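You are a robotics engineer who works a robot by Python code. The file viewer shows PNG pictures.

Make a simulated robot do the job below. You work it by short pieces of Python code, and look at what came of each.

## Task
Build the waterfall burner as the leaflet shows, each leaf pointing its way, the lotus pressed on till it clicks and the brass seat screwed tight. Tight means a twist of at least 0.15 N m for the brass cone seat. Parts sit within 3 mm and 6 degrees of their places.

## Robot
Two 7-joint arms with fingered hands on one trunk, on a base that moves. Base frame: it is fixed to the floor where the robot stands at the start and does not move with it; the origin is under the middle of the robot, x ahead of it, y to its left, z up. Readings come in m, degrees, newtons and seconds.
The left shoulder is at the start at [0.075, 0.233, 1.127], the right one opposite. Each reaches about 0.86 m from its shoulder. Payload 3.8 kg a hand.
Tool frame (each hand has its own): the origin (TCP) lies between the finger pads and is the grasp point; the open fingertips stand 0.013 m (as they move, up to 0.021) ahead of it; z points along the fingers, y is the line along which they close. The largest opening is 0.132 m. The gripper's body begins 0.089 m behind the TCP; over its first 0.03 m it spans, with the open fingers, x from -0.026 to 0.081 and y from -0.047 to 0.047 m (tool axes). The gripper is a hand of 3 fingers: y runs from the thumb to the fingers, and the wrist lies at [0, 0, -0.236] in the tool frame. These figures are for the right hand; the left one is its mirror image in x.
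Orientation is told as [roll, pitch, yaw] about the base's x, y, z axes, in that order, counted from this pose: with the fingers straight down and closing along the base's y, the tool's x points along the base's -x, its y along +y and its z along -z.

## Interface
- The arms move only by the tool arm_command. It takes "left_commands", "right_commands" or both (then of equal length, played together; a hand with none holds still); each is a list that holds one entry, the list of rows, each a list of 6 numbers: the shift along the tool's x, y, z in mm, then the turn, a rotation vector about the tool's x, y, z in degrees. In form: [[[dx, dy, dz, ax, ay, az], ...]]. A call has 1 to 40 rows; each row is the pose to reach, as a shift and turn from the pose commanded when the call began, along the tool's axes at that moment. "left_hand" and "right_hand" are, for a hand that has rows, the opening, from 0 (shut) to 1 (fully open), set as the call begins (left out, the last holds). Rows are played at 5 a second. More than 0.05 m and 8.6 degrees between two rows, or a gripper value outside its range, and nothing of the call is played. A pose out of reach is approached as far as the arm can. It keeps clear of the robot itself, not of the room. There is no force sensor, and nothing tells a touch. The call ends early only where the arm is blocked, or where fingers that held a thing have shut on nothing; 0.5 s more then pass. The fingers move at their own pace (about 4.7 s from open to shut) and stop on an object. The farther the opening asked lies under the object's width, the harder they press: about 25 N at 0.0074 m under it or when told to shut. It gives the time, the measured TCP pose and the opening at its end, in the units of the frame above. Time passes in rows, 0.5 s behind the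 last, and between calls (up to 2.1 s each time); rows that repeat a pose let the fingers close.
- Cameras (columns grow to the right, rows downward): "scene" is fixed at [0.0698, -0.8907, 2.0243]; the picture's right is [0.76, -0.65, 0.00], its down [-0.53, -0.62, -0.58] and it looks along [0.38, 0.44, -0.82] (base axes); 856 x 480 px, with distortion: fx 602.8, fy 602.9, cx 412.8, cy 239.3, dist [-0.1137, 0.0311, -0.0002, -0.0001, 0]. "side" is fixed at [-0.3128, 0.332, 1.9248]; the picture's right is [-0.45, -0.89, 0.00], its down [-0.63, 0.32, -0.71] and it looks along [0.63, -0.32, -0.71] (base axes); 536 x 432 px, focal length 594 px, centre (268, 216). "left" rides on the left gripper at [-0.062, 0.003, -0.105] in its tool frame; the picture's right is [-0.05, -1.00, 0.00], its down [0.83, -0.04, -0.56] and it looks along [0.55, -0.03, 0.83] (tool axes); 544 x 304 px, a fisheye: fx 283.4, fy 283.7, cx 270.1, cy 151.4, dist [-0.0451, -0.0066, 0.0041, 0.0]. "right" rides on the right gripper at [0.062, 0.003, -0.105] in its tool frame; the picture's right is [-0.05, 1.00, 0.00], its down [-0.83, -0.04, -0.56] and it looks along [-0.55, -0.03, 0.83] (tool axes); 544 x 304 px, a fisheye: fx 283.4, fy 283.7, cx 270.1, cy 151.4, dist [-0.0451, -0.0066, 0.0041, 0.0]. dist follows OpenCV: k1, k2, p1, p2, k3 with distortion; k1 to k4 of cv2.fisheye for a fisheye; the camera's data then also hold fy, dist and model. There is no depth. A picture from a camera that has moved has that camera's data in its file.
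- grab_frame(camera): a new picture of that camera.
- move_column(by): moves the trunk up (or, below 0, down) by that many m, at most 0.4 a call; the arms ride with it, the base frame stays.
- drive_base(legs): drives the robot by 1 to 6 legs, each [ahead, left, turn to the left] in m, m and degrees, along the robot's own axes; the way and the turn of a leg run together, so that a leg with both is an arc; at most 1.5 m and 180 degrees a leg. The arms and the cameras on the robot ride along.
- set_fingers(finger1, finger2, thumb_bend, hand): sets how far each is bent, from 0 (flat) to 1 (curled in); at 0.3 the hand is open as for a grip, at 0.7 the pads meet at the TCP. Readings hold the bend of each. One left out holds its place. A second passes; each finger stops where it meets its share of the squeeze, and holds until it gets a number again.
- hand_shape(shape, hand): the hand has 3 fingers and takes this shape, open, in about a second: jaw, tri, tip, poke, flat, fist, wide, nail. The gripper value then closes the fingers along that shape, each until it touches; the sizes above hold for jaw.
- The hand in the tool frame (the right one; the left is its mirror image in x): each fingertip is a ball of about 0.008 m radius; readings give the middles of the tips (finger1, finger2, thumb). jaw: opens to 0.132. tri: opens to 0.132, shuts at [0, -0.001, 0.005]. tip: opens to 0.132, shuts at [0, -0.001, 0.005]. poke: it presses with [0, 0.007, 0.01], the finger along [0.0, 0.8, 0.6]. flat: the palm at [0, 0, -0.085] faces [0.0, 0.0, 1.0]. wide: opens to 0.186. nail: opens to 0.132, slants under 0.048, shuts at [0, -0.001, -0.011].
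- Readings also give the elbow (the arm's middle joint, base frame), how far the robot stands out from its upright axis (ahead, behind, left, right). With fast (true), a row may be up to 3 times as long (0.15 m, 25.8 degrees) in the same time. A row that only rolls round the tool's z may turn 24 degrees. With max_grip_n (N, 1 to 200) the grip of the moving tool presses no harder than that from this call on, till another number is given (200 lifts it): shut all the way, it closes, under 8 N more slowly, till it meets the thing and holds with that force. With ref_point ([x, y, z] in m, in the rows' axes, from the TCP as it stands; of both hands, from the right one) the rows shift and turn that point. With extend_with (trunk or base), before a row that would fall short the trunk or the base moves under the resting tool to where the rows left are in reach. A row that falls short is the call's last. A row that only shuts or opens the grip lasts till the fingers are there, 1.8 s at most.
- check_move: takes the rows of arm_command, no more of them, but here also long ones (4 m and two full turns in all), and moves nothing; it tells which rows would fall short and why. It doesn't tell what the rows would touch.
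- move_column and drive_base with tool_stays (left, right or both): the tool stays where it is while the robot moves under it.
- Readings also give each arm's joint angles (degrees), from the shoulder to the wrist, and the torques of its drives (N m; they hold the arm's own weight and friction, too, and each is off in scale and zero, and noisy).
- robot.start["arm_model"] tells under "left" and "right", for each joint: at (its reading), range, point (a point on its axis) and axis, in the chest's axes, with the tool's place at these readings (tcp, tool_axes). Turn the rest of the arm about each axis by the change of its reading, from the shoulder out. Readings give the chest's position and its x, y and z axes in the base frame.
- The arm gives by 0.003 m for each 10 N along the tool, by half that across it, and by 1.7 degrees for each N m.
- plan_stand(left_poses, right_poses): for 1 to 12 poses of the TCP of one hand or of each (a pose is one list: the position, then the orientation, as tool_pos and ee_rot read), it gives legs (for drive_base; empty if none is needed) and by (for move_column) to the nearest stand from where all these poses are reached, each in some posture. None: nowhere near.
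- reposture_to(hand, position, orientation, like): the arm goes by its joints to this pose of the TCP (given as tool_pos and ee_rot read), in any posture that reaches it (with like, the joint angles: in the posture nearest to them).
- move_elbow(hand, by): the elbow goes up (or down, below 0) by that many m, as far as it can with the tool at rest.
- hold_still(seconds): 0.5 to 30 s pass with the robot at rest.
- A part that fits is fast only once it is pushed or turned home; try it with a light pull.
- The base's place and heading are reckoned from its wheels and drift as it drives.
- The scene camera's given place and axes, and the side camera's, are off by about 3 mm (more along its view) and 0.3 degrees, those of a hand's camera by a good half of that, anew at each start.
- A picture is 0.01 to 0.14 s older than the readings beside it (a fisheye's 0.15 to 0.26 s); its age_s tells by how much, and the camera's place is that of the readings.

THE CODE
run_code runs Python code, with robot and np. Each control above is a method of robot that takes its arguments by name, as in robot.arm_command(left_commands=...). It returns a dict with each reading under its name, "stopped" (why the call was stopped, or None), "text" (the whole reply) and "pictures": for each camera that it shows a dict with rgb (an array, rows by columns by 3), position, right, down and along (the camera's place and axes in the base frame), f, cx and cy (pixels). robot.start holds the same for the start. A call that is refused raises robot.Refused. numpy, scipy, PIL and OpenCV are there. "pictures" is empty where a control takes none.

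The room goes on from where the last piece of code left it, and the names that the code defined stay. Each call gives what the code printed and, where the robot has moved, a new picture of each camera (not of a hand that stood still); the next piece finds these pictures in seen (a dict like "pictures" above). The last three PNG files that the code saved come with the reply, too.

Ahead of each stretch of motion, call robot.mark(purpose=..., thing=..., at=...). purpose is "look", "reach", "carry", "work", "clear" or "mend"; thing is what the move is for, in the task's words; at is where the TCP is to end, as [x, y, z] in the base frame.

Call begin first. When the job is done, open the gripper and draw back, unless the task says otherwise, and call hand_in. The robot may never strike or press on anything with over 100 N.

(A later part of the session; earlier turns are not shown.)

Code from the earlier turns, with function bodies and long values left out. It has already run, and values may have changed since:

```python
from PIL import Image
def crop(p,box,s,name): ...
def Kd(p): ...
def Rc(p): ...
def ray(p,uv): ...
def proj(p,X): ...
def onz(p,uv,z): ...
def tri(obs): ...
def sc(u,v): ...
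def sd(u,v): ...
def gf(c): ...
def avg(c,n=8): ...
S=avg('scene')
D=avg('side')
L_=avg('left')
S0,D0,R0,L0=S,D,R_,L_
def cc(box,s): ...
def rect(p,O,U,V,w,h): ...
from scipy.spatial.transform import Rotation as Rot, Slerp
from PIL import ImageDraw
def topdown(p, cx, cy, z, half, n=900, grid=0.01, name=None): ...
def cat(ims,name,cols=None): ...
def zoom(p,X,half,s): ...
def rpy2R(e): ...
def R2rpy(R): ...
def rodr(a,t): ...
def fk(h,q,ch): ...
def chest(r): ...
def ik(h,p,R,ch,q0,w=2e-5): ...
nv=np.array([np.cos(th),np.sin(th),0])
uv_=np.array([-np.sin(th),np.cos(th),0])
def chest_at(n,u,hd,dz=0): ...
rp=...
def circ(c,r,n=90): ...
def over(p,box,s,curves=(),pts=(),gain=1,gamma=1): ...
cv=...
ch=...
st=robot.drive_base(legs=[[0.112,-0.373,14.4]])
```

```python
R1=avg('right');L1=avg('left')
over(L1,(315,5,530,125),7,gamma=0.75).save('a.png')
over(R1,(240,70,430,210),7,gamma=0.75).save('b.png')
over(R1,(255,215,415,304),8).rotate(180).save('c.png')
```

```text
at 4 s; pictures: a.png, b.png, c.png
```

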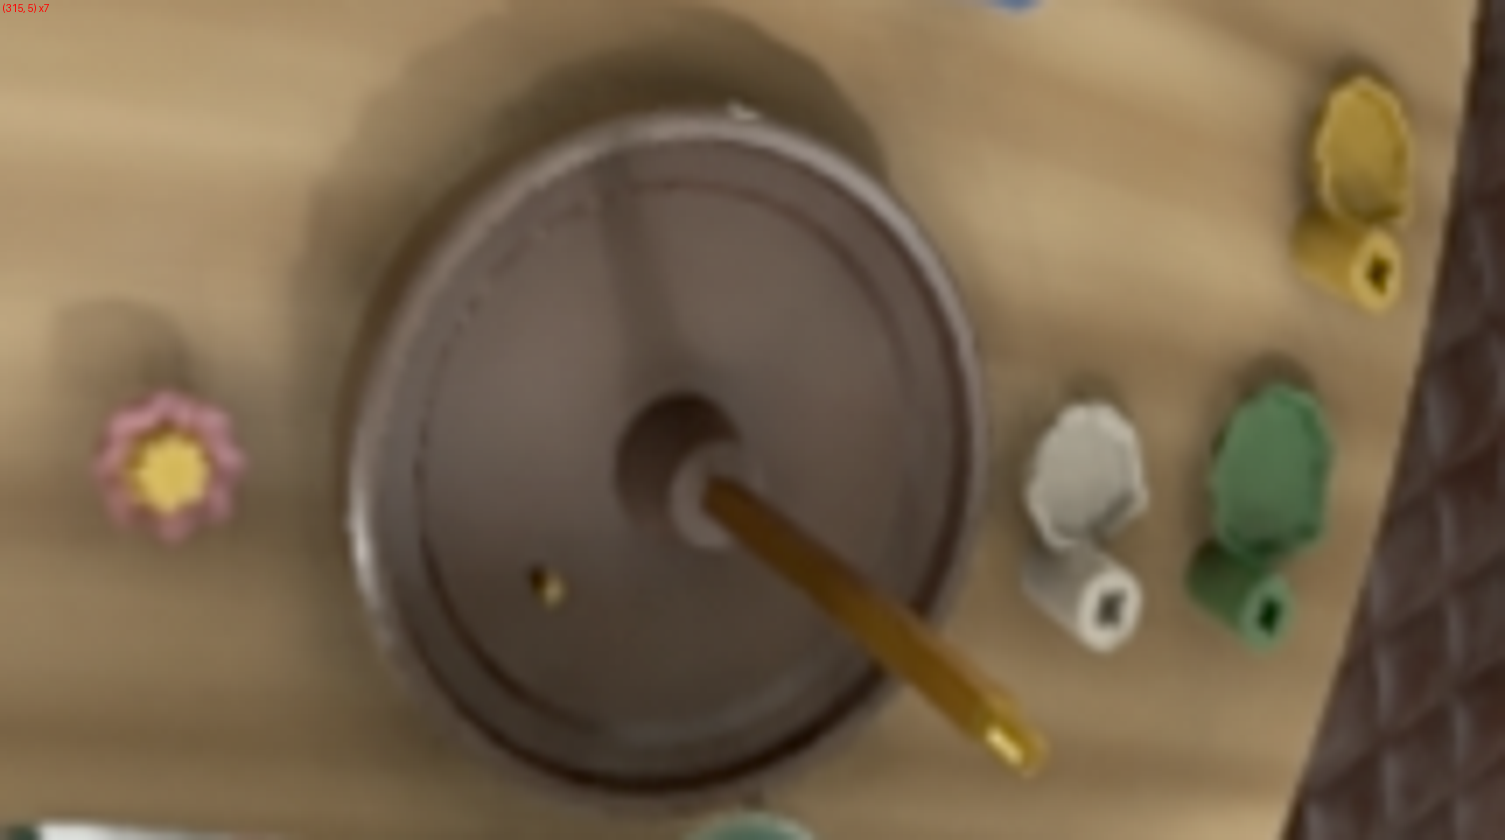

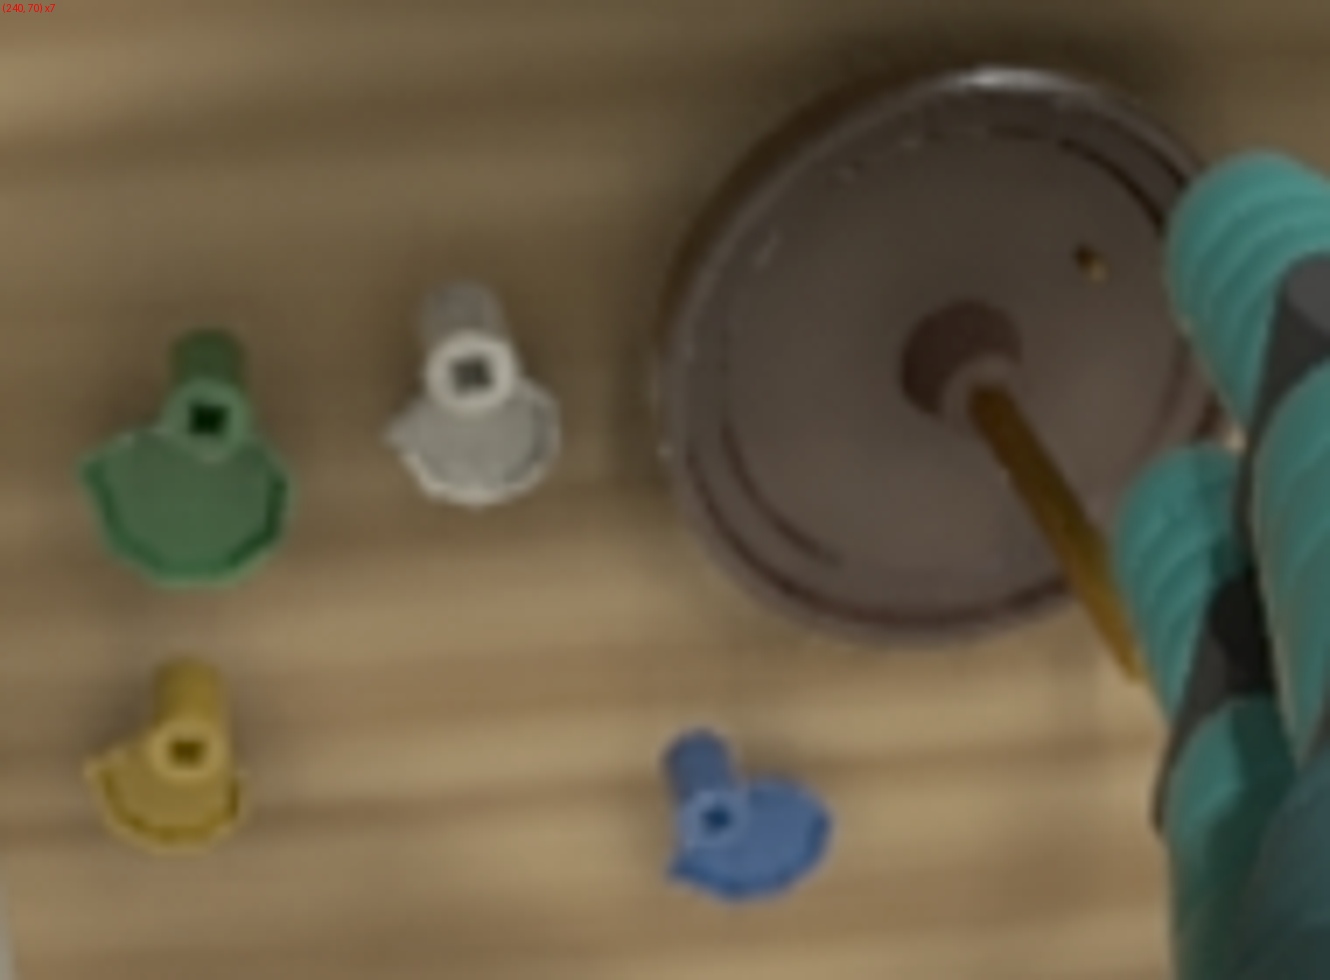

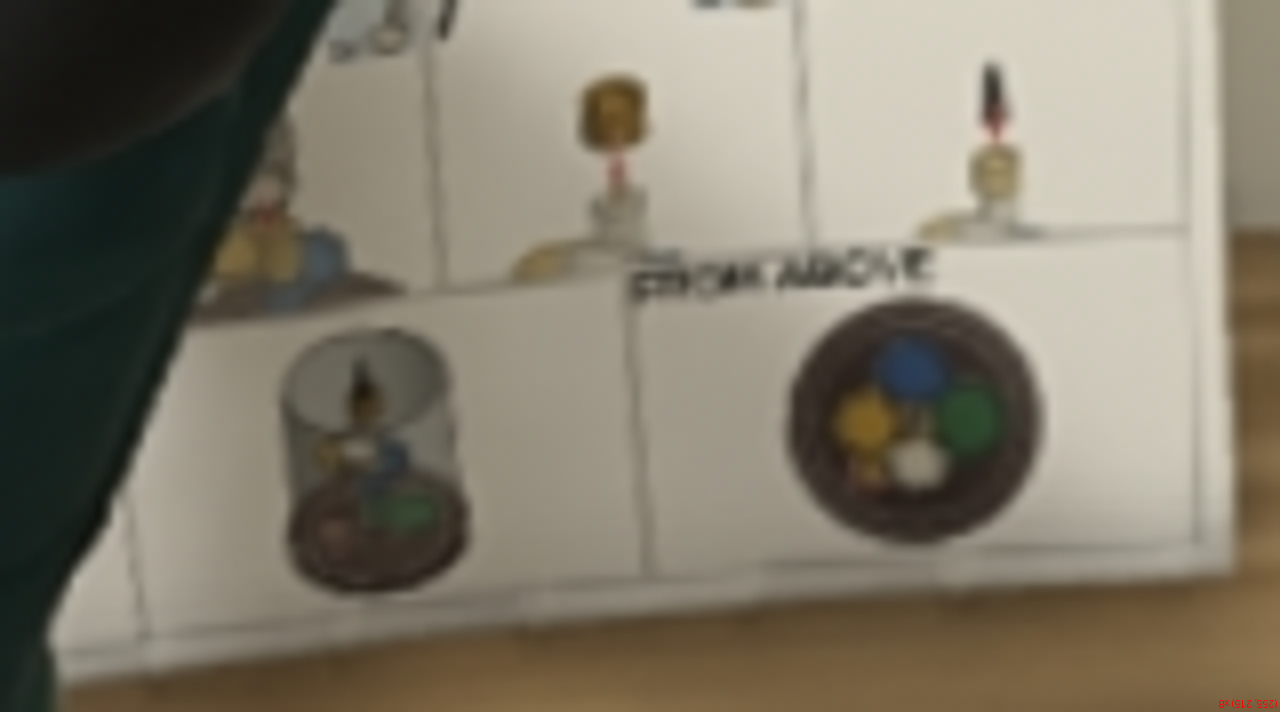

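```python
a=cc((315,5),7);b=cc((240,70),7)
W={}
for n,pa,pb in [('white',(1109,608),(471,372)),('green',(1267,614),(207,419)),('yellow',(1378,271),(186,750)),('pintop',(552,590),(1092,265)),('pinbase',(540,578),(1083,255)),('basetop',(715,494),(985,398)),('basebot',(678,463),(960,358))]:
    W[n]=tri([(L1,a(*pa)),(R1,b(*pb))]);print(n,W[n])
print('lotus',onz(L1,a(171,470),0.817),'blue',onz(R1,b(716,818),0.828),'rodtip',onz(L1,a(1027,755),0.943))
for k in ('left','right'):
    p={'left':L1,'right':R1}[k]; Rt=rpy2R(st[k+'_ee_rot']); print(k,Rt.T@(p['position']-st[k+'_tool_pos']),Rc(p)@Rt, p['position'])
print(repr(st['left_tool_pos']),repr(st['left_ee_rot']))
```

```text
white (array([ 0.6237, -0.5523,  0.8291]), [[-0.3, 0.2], [-0.2, 0.3]])
green (array([ 0.646 , -0.6055,  0.8295]), [[-0.3, 0.1], [-0.2, 0.3]])
yellow (array([ 0.7377, -0.5931,  0.8288]), [[-0.5, 0.2], [-0.3, 0.6]])
pintop (array([ 0.5685, -0.4165,  0.8225]), [[-0.0, -0.0], [0.0, -0.0]])
pinbase (array([ 0.5686, -0.4162,  0.8165]), [[0.0, -0.1], [0.0, -0.1]])
basetop (array([ 0.6025, -0.4355,  0.8323]), [[0.1, -0.1], [0.1, -0.1]])
basebot (array([ 0.6024, -0.4358,  0.814 ]), [[-0.2, 0.1], [-0.1, 0.1]])
lotus [ 0.5613919  -0.33450831  0.817     ] blue [ 0.73436265 -0.45558584  0.828     ] rodtip [ 0.60205215 -0.43747212  0.943     ]
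left [-0.06094703  0.00327644 -0.10420588] [[-5.46685575e-02 -9.98484836e-01  8.42685192e-04]
 [ 8.30025666e-01 -4.59036636e-02 -5.55920730e-01]
 [ 5.55120212e-01 -2.96779893e-02  8.31353064e-01]] [ 0.6382 -0.2166  1.1651]
right [ 0.06060549  0.00377824 -0.1051    ] [[-5.29653328e-02  9.98582117e-01  5.00000000e-04]
 [-8.30563579e-01 -4.37560374e-02 -5.55300000e-01]
 [-5.54452163e-01 -2.97697734e-02  8.31700000e-01]] [ 0.4398 -0.6439  1.2024]
[0.5799, -0.2347, 1.0609] [-0.1, 0.0, 14.0]
at 4 s; pictures: none, as the robot has not moved
```

```python
from scipy.interpolate import PchipInterpolator
CMD={h:(np.array(st[h+'_tool_pos']),rpy2R(st[h+'_ee_rot'])) for h in ('left','right')}
LOG=[]
def Y(yaw): return rpy2R([0,0,yaw])
def path(h,wps,v=0.03,w=8.0,ease=True,n=None,hold=0):
    # wps: list of (pos,R); smooth path through them
    ps=[CMD[h][0]]+[np.array(a,float) for a,b in wps];Rs=[CMD[h][1]]+[b for a,b in wps]
    s=[0]
    for i in range(1,len(ps)):
        s.append(s[-1]+max(np.linalg.norm(ps[i]-ps[i-1])/v,np.degrees(Rot.from_matrix(Rs[i-1].T@Rs[i]).magnitude())/w,1e-3))
    s=np.array(s);N=n or int(np.ceil(s[-1]+(2 if ease and s[-1]>2 else 0)))
    wt=np.ones(N)
    if ease and N>=5: wt[[0,-1]]=1/3;wt[[1,-2]]=2/3
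    t=np.minimum(np.cumsum(wt)/wt.sum()*s[-1],s[-1])
    pp=PchipInterpolator(s,np.array(ps))(t);RR=Slerp(s,Rot.from_matrix(np.array(Rs)))(t).as_matrix()
    o=list(zip(pp,RR)); return o+[o[-1]]*hold
def rows(h,poses):
    p0,R0=CMD[h]
    return [[float(x) for x in np.r_[R0.T@(p-p0)*1000,Rot.from_matrix(R0.T@R).as_rotvec(degrees=True)]] for p,R in poses]
def show(r,hs):
    for h in hs:
        print(h,'pos',r[h+'_tool_pos'],'rot',r[h+'_ee_rot'],'err mm',((np.array(r[h+'_tool_pos'])-CMD[h][0])*1000).round(1),'w',r[h+'_width'],'bend',r[h+'_bend'])
        print('   tips',r[h+'_fingertips'],'q',r[h+'_joint angles'],'tq',r[h+'_joint torques'])
    print('   t',r['time'],'stopped',r['stopped'],'chest',r['chest position'])
def play(left=None,right=None,lw=None,rw=None,**kw):
    global st
    a={};P_={h:x for h,x in (('left',left),('right',right)) if x is not None}
    N=max(len(x) for x in P_.values())
    for h,x in P_.items():
        P_[h]=x=x+[x[-1]]*(N-len(x)); a[h+'_commands']=[rows(h,x)]
    if lw is not None:a['left_hand']=float(lw/MAXW['left'])
    if rw is not None:a['right_hand']=float(rw/MAXW['right'])
    st=robot.arm_command(**a,**kw)
    for h,x in P_.items(): CMD[h]=(np.array(x[-1][0]),np.array(x[-1][1]))
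    show(st,P_); LOG.append((dict(CMD),st))
    ex=[l for l in st['text'].split('\n') if not l.startswith(('left_','right_','time','trunk t','robot x','stands','chest'))]
    if ex: print(ex)
    return st
MAXW=dict(left=0.132,right=0.132)
def chk(h,poses): print(robot.check_move(**{h+'_commands':[rows(h,poses)]})['text'])
lot=np.array([0.5616,-0.3338,0.817])
pp=path('left',[([0.562,-0.33,0.93],Y(90)),([lot[0],lot[1],0.875],Y(112))])
chk('left',pp+[(np.array([0.5685,-0.4163,0.86]),Y(140)),(np.array([0.5685,-0.4163,0.83]),Y(140))])
robot.mark(purpose='reach',thing='lotus',at=[lot[0],lot[1],0.875])
play(left=pp,lw=0.045);
```

```text
every row is in reach
left fingertips at the last pose, as now bent (base frame): [[0.512, -0.463, 0.824], [0.53, -0.479, 0.824], [0.617, -0.357, 0.825]]
left pos [0.5629, -0.3311, 0.8731] rot [-0.1, -0.1, 112.0] err mm [ 1.3  2.7 -1.9] w 0.0446 bend [0.56, 0.56, 0.56]
   tips [[-0.012, 0.0302, 0.005], [0.0119, 0.0305, 0.0049], [0.0002, -0.0311, 0.0039]] q [119.1, 28.1, -86.3, 99.0, -83.0, 78.2, 103.1] tq [14.94, 4.23, 6.76, -1.7, 0.03, -0.03, 0.03]
   t 7.6 stopped None chest [0.1866, -0.3471, 1.1135]
["left joints allow a turn about the tool's z of: [270.0, -70.0]"]
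at 8 s; pictures: scene, left, side
```

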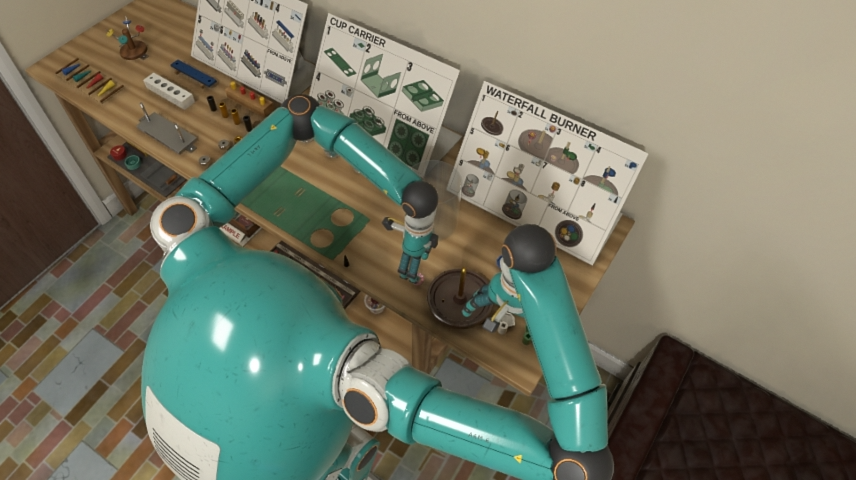

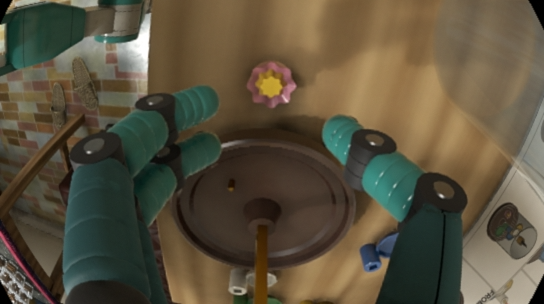

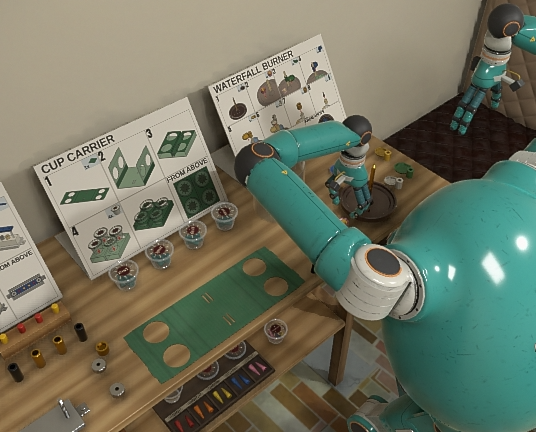

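```python
L2=avg('left',6);stL2=st
def tool(h,r=None):
    r=r or st; return np.array(r[h+'_tool_pos']),rpy2R(r[h+'_ee_rot'])
tp,tR=tool('left')
print(tR.T@(L2['position']-tp),L2['position'],seen['left']['position'])
tips=tp+np.array(st['left_fingertips'])@tR.T
over(L2,(50,30,480,304),4,pts=list(tips)+[tp,lot,W['pintop'][0],W['basetop'][0]],gamma=0.8).save('a.png')
over(seen['scene'],(370,170,480,330),7).save('b.png')
over(seen['side'],(315,130,410,230),9).save('c.png')
```

```text
[-0.06023727  0.00402451 -0.10710222] [ 0.5365 -0.277   0.9803] [ 0.5365 -0.277   0.9803]
at 8 s; pictures: a.png, b.png, c.png
```

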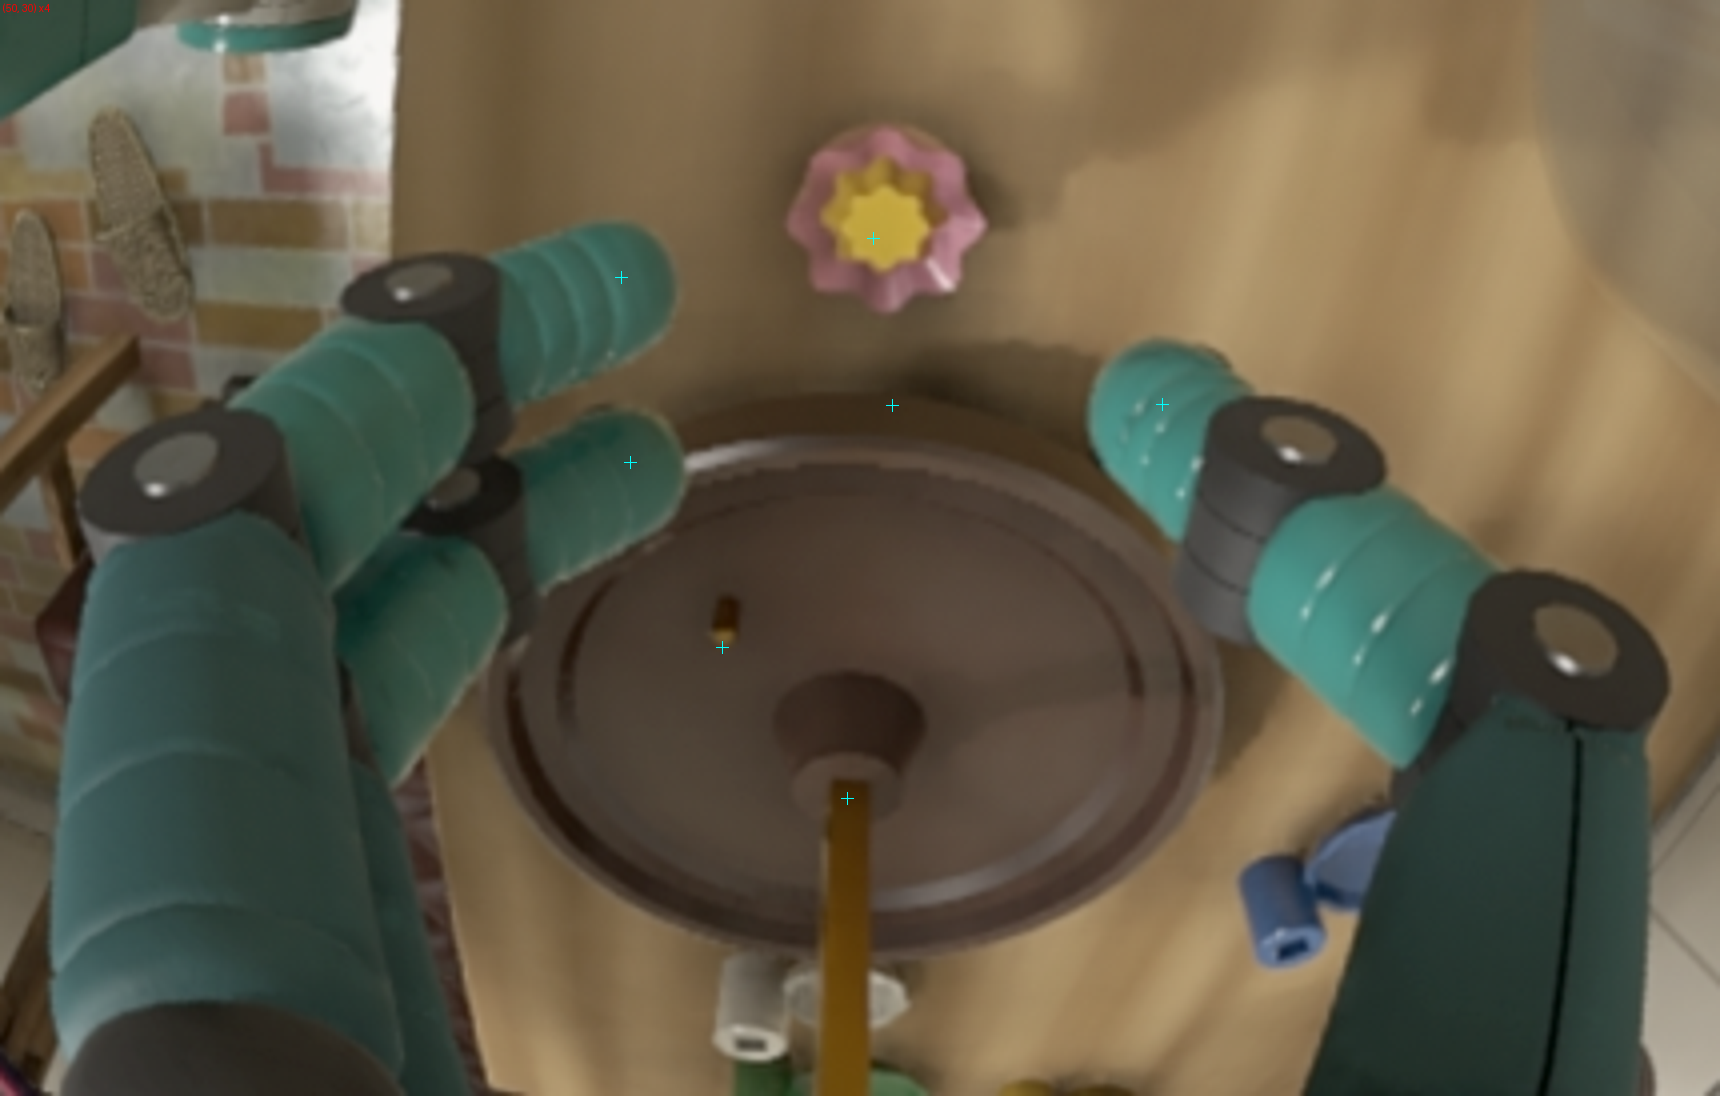

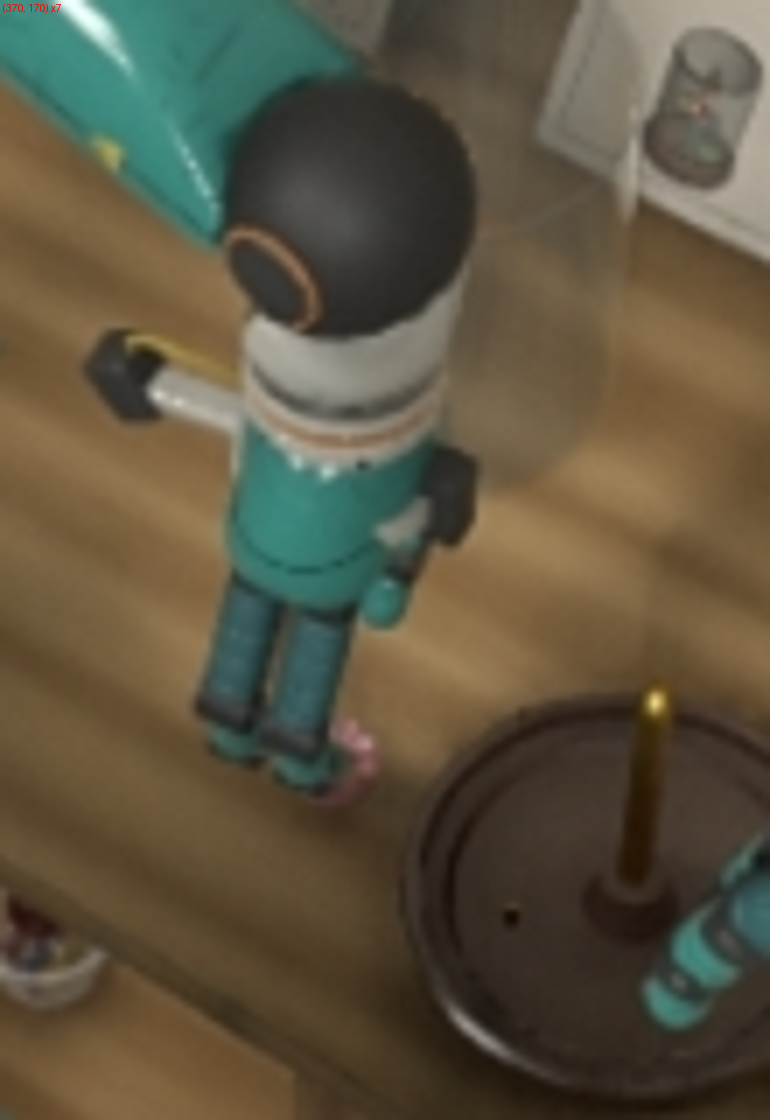

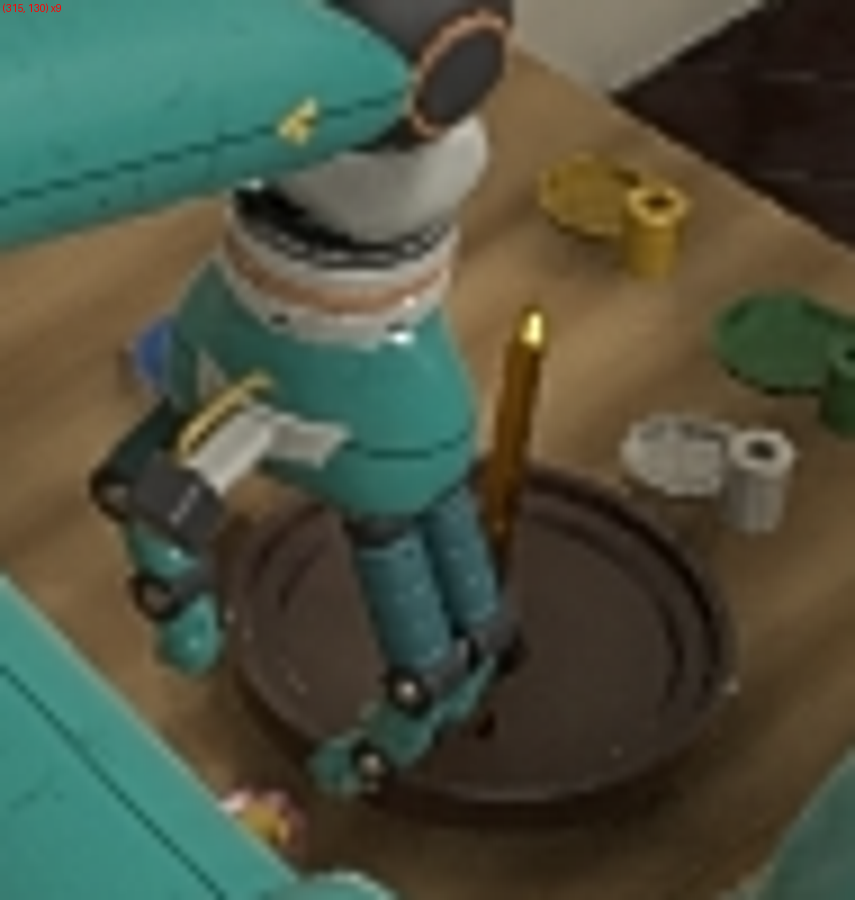

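```python
tp0,tR0=tool('left',robot.start)
a=cc((130,50),6)
for pa,pb in [((690,355),(172,680)),((705,430),(180,730))]:
    X,e=tri([(S0,a(*pa)),(D0,sd(*pb))]);print('box',tR0.T@(X-tp0),e)
CAM={'left':dict(t=np.array([-0.0615,0.003,-0.105]),R=Rc(L0)@rpy2R([0,0,0])),'right':dict(t=np.array([0.0615,0.003,-0.105]),R=Rc(R0)@rpy2R([0,0,-0.1]))}
def camtool(h,p):
    R=Rc(p).T@CAM[h]['R']; R=Rot.from_matrix(R).as_matrix(); return p['position']-R@CAM[h]['t'],R
def tcam(h,p):
    q=dict(p);q['position']=CAM[h]['t'];q['right'],q['down'],q['along']=CAM[h]['R'];return q
def onplane(p,uv,ax,val):
    v=ray(p,uv);return (p['position']+v*(val-p['position'][ax])/v[ax]).round(4)
T=tcam('left',L2);a=cc((50,30),4)
for n,uv,x in [('f1tip',(610,290),-0.012),('f1dip',(418,281),-0.021),('f1pip',(175,465),-0.022),('f2tip',(625,465),0.012),('f2dip',(452,488),0.003),('ttip',(1160,408),0),('tdip',(1298,440),-0.0105),('tpip',(1575,640),-0.0115)]:
    print(n,onplane(T,a(*uv),0,x))
b=cc((315,5),7);c=cc((240,70),7)
print('lotus top',tri([(L2,a(883,228)),(L1,b(174,472))]))
print('lotus petal ring',tri([(L2,a(886,222)),(L1,b(170,466))]))
print('pintop',tri([(L2,a(724,634)),(L1,b(552,590)),(R1,c(1092,265))]))
print('pinbase',tri([(L2,a(727,605)),(L1,b(540,578)),(R1,c(1083,255))]))
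pet=[(787,222),(815,153),(885,125),(958,152),(987,224),(956,292),(886,313),(816,291)]
for z in (0.808,0.812,0.816):
    X=np.array([onz(L2,a(*q),z) for q in pet]);m=X.mean(0);print(z,m,np.linalg.norm(X-m,axis=1).round(4),np.degrees(np.arctan2(*(X-m)[:,1::-1].T)).round())
cat([zoom(p,[0.561,-0.3355,0.812],14,16) for p in (S0,D0,R0)]+[zoom(L1,[0.561,-0.3345,0.812],16,14),zoom(L2,[0.561,-0.3345,0.812],32,7)],'a.png',3)
cat([over(S0,(220,60,310,180),8),over(D0,(190,150,290,270),8)],'b.png')
```

```text
box [ 0.0359  0.0008 -0.1356] [[0.2, -0.6], [0.4, 0.5]]
box [ 0.0387 -0.0013 -0.1051] [[0.3, -0.8], [0.6, 0.8]]
f1tip [-0.012   0.0299  0.0049]
f1dip [-0.021   0.0444 -0.0132]
f1pip [-0.022   0.0519 -0.047 ]
f2tip [0.012  0.0302 0.0073]
f2dip [ 0.003   0.0447 -0.0122]
ttip [ 0.     -0.0321  0.0059]
tdip [-0.0105 -0.0391 -0.0175]
tpip [-0.0115 -0.0552 -0.0479]
lotus top (array([ 0.5619, -0.3326,  0.8195]), [[-1.1, 2.5], [-1.2, -0.5]])
lotus petal ring (array([ 0.5622, -0.3322,  0.8173]), [[-1.0, 2.4], [-1.2, -0.5]])
pintop (array([ 0.5684, -0.416 ,  0.8212]), [[-0.0, 1.6], [-0.7, -0.5], [-0.0, -0.4]])
pinbase (array([ 0.5683, -0.4154,  0.8144]), [[0.4, 2.6], [-1.1, -0.6], [0.0, -0.7]])
0.808 [ 0.56363362 -0.33363896  0.808     ] [0.016  0.0163 0.0165 0.0165 0.0162 0.0169 0.0162 0.0168] [-156.  158.  116.   72.   24.  -22.  -65. -109.]
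0.812 [ 0.56300371 -0.33232407  0.812     ] [0.0156 0.016  0.0161 0.0161 0.0159 0.0165 0.0158 0.0164] [-156.  158.  116.   72.   24.  -22.  -65. -109.]
0.816 [ 0.56237379 -0.33100917  0.816     ] [0.0152 0.0156 0.0157 0.0157 0.0155 0.0161 0.0154 0.016 ] [-156.  158.  116.   72.   24.  -22.  -65. -109.]
at 8 s; pictures: a.png, b.png
```

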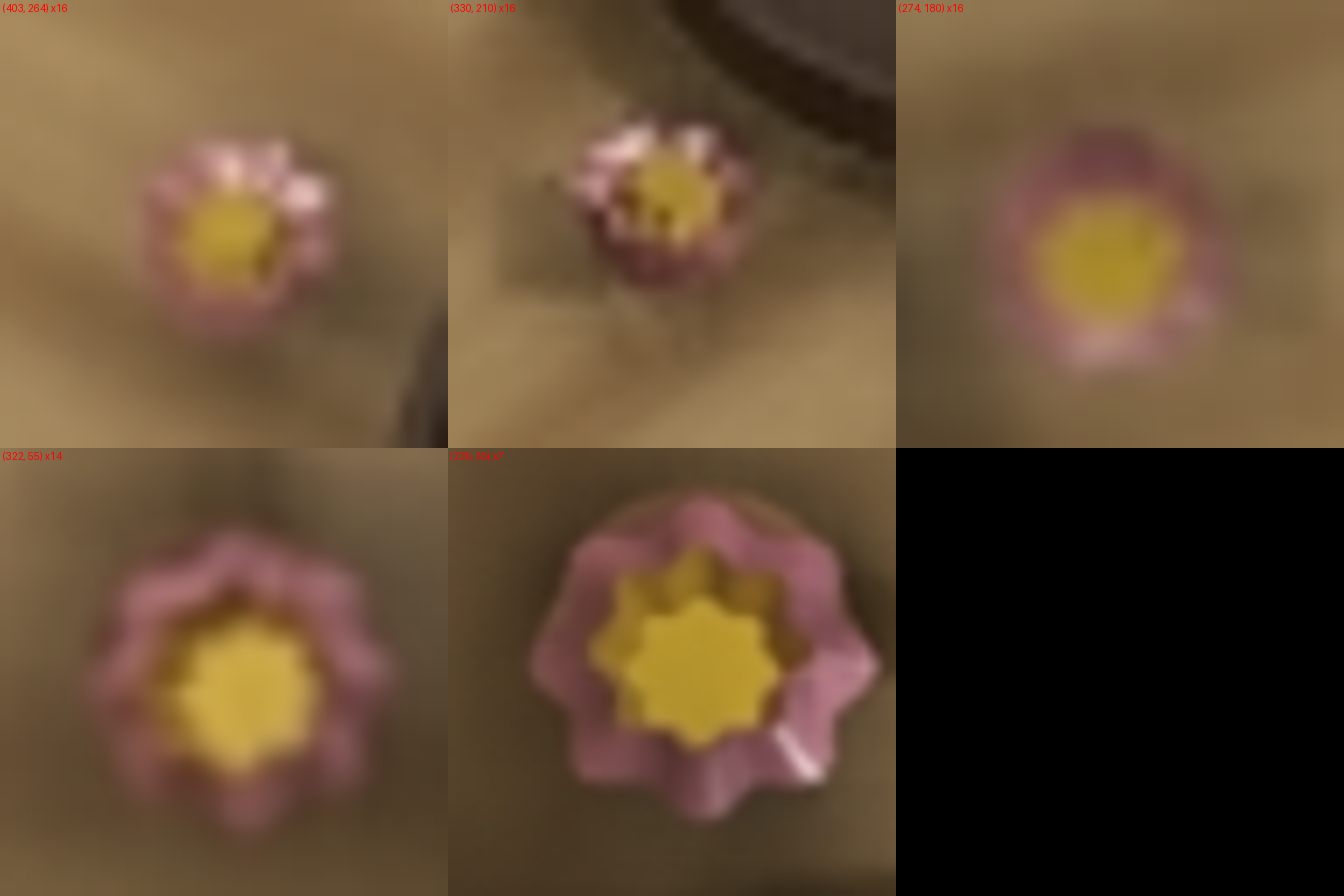

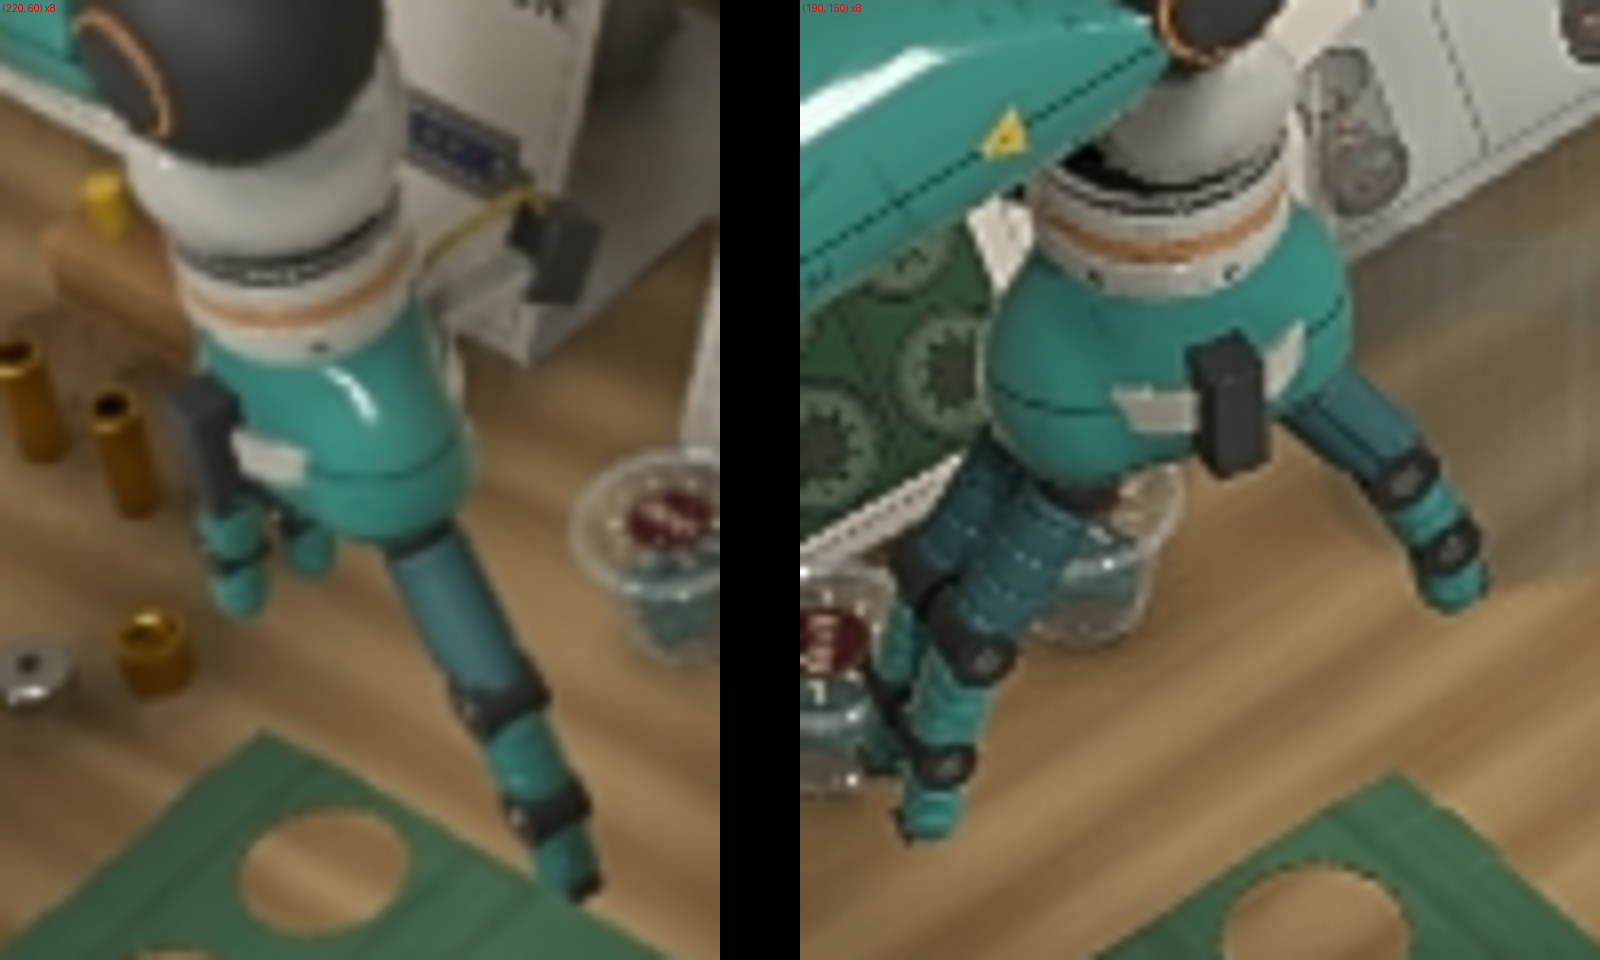

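```python
def Ty(a): return Rot.from_euler('y',a,degrees=True).as_matrix()
def Tx(a): return Rot.from_euler('x',a,degrees=True).as_matrix()
def off(h,p):
    c,R=camtool(h,p); return c-CMD[h][0],Rot.from_matrix(R@CMD[h][1].T).as_rotvec(degrees=True)
print(off('left',L2))
Rg=Y(137)@Ty(4)
lot=np.array([0.5623,-0.3313,0.8160])
pg=lot-Rg@[0,0.001,0.0046]-off('left',L2)[0]
print(pg)
robot.mark(purpose='reach',thing='lotus',at=pg.tolist())
play(left=path('left',[(pg+[0,0,0.018],Rg),(pg,Rg)],v=0.012,w=8));
L3=avg('left',4);print(off('left',L3))
def sph(p,c,r,n=40):
    c=np.array(c,float);v=c-p['position'];d=np.linalg.norm(v);v/=d;a=np.cross(v,[1,0.3,0.1]);a/=np.linalg.norm(a);b=np.cross(v,a);t=np.linspace(0,2*np.pi,n)[:,None]
    return c+(r*d/np.sqrt(d*d-r*r))*(np.cos(t)*a+np.sin(t)*b)
T=tcam('left',L3)
over(T,(150,50,400,304),5,[sph(T,c,0.008) for c in st['left_fingertips']],pts=[[0,0.001,0.0046]]).save('a.png')
```

```text
(array([ 5.39715062e-04,  1.57207237e-03, -9.79649760e-05]), array([ 0.38156553,  0.06221253, -0.06797048]))
[ 0.56220761 -0.33192188  0.82068676]
left pos [0.5626, -0.332, 0.8208] rot [0.0, 3.9, 136.9] err mm [ 0.4 -0.1  0.1] w 0.0446 bend [0.56, 0.56, 0.56]
   tips [[-0.012, 0.0302, 0.005], [0.0119, 0.0305, 0.0049], [0.0002, -0.0311, 0.0039]] q [115.5, 28.4, -91.4, 102.4, -91.2, 69.7, 131.7] tq [14.81, 3.31, 6.72, -0.85, -0.13, -0.2, 0.09]
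   t 9.2 stopped None chest [0.1865, -0.3494, 1.1124]
["left joints allow a turn about the tool's z of: [300.0, -40.0]"]
(array([-0.00013489,  0.00114053, -0.0003076 ]), array([0.12742502, 0.07421408, 0.04056413]))
at 9 s; pictures: scene, left, side, a.png
```

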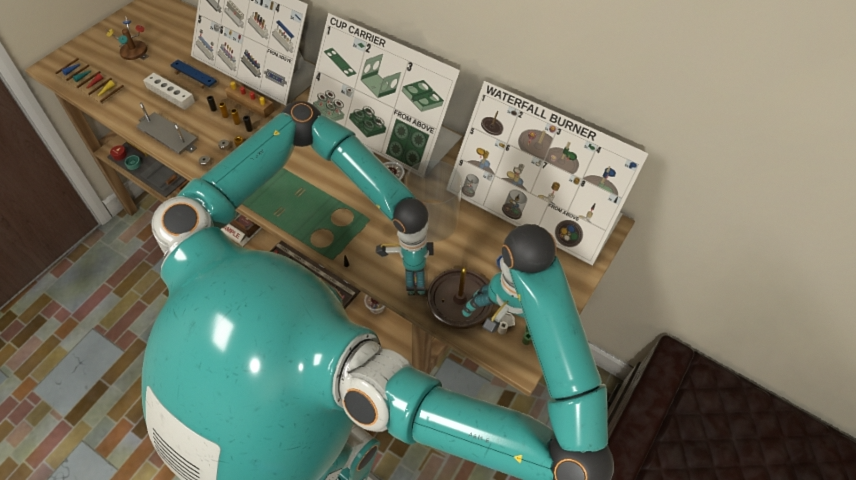

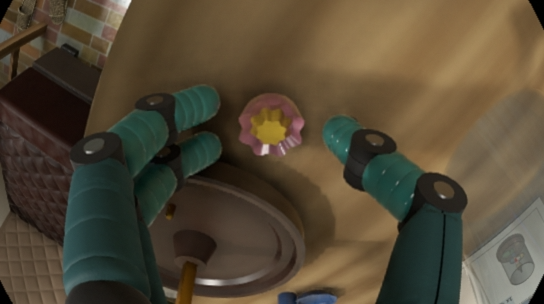

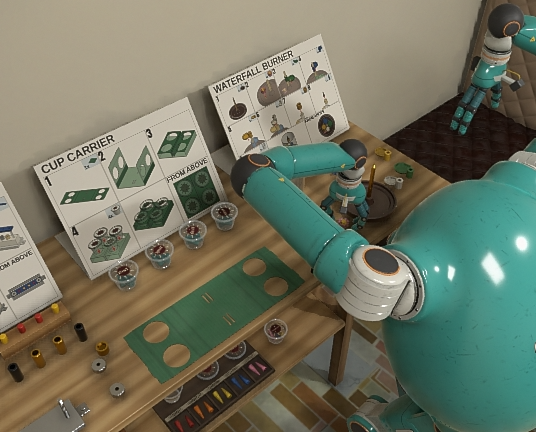

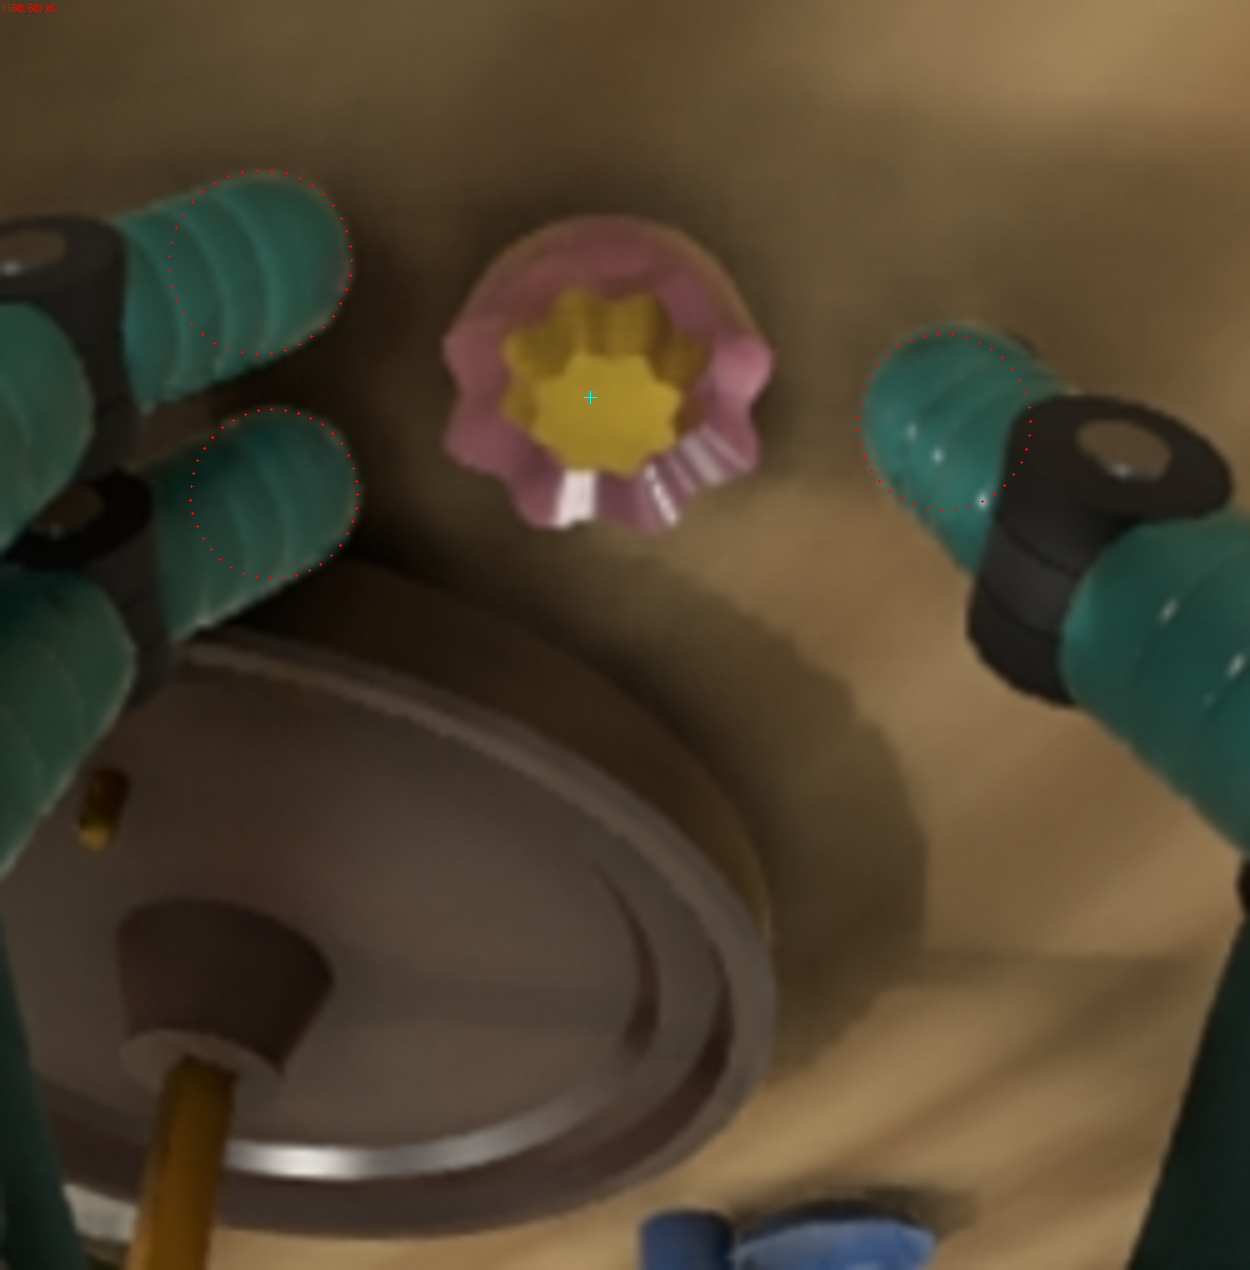

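```python
p,R=CMD['left'];p=p+R@[-0.0005,-0.0013,0]+[0,0,-0.0005]
robot.mark(purpose='reach',thing='lotus',at=p.tolist())
play(left=[(p,R)]*4,lw=0,max_grip_n=20);
L4=avg('left',4);print(off('left',L4))
T=tcam('left',L4)
over(T,(150,50,400,304),5,[sph(T,c,0.008) for c in st['left_fingertips']],pts=[[0,0.001,0.0046]]).save('a.png')
```

```text
left pos [0.5635, -0.3282, 0.8197] rot [0.0, 3.9, 136.9] err mm [ 0.8  2.4 -0.5] w 0.0178 bend [0.64, 0.64, 0.64]
   tips [[-0.0119, 0.0188, 0.0053], [0.0121, 0.0187, 0.0063], [0.0001, -0.02, 0.0057]] q [115.4, 28.6, -91.4, 102.3, -91.1, 69.7, 131.3] tq [15.47, 3.59, 6.62, -1.02, -0.06, -0.05, 0.09]
   t 10.5 stopped None chest [0.1864, -0.3493, 1.1125]
["left joints allow a turn about the tool's z of: [300.0, -40.0]"]
(array([-0.00014967,  0.00122739,  0.00068892]), array([0.09896847, 0.14065824, 0.07100461]))
at 10 s; pictures: scene, left, side, a.png
```

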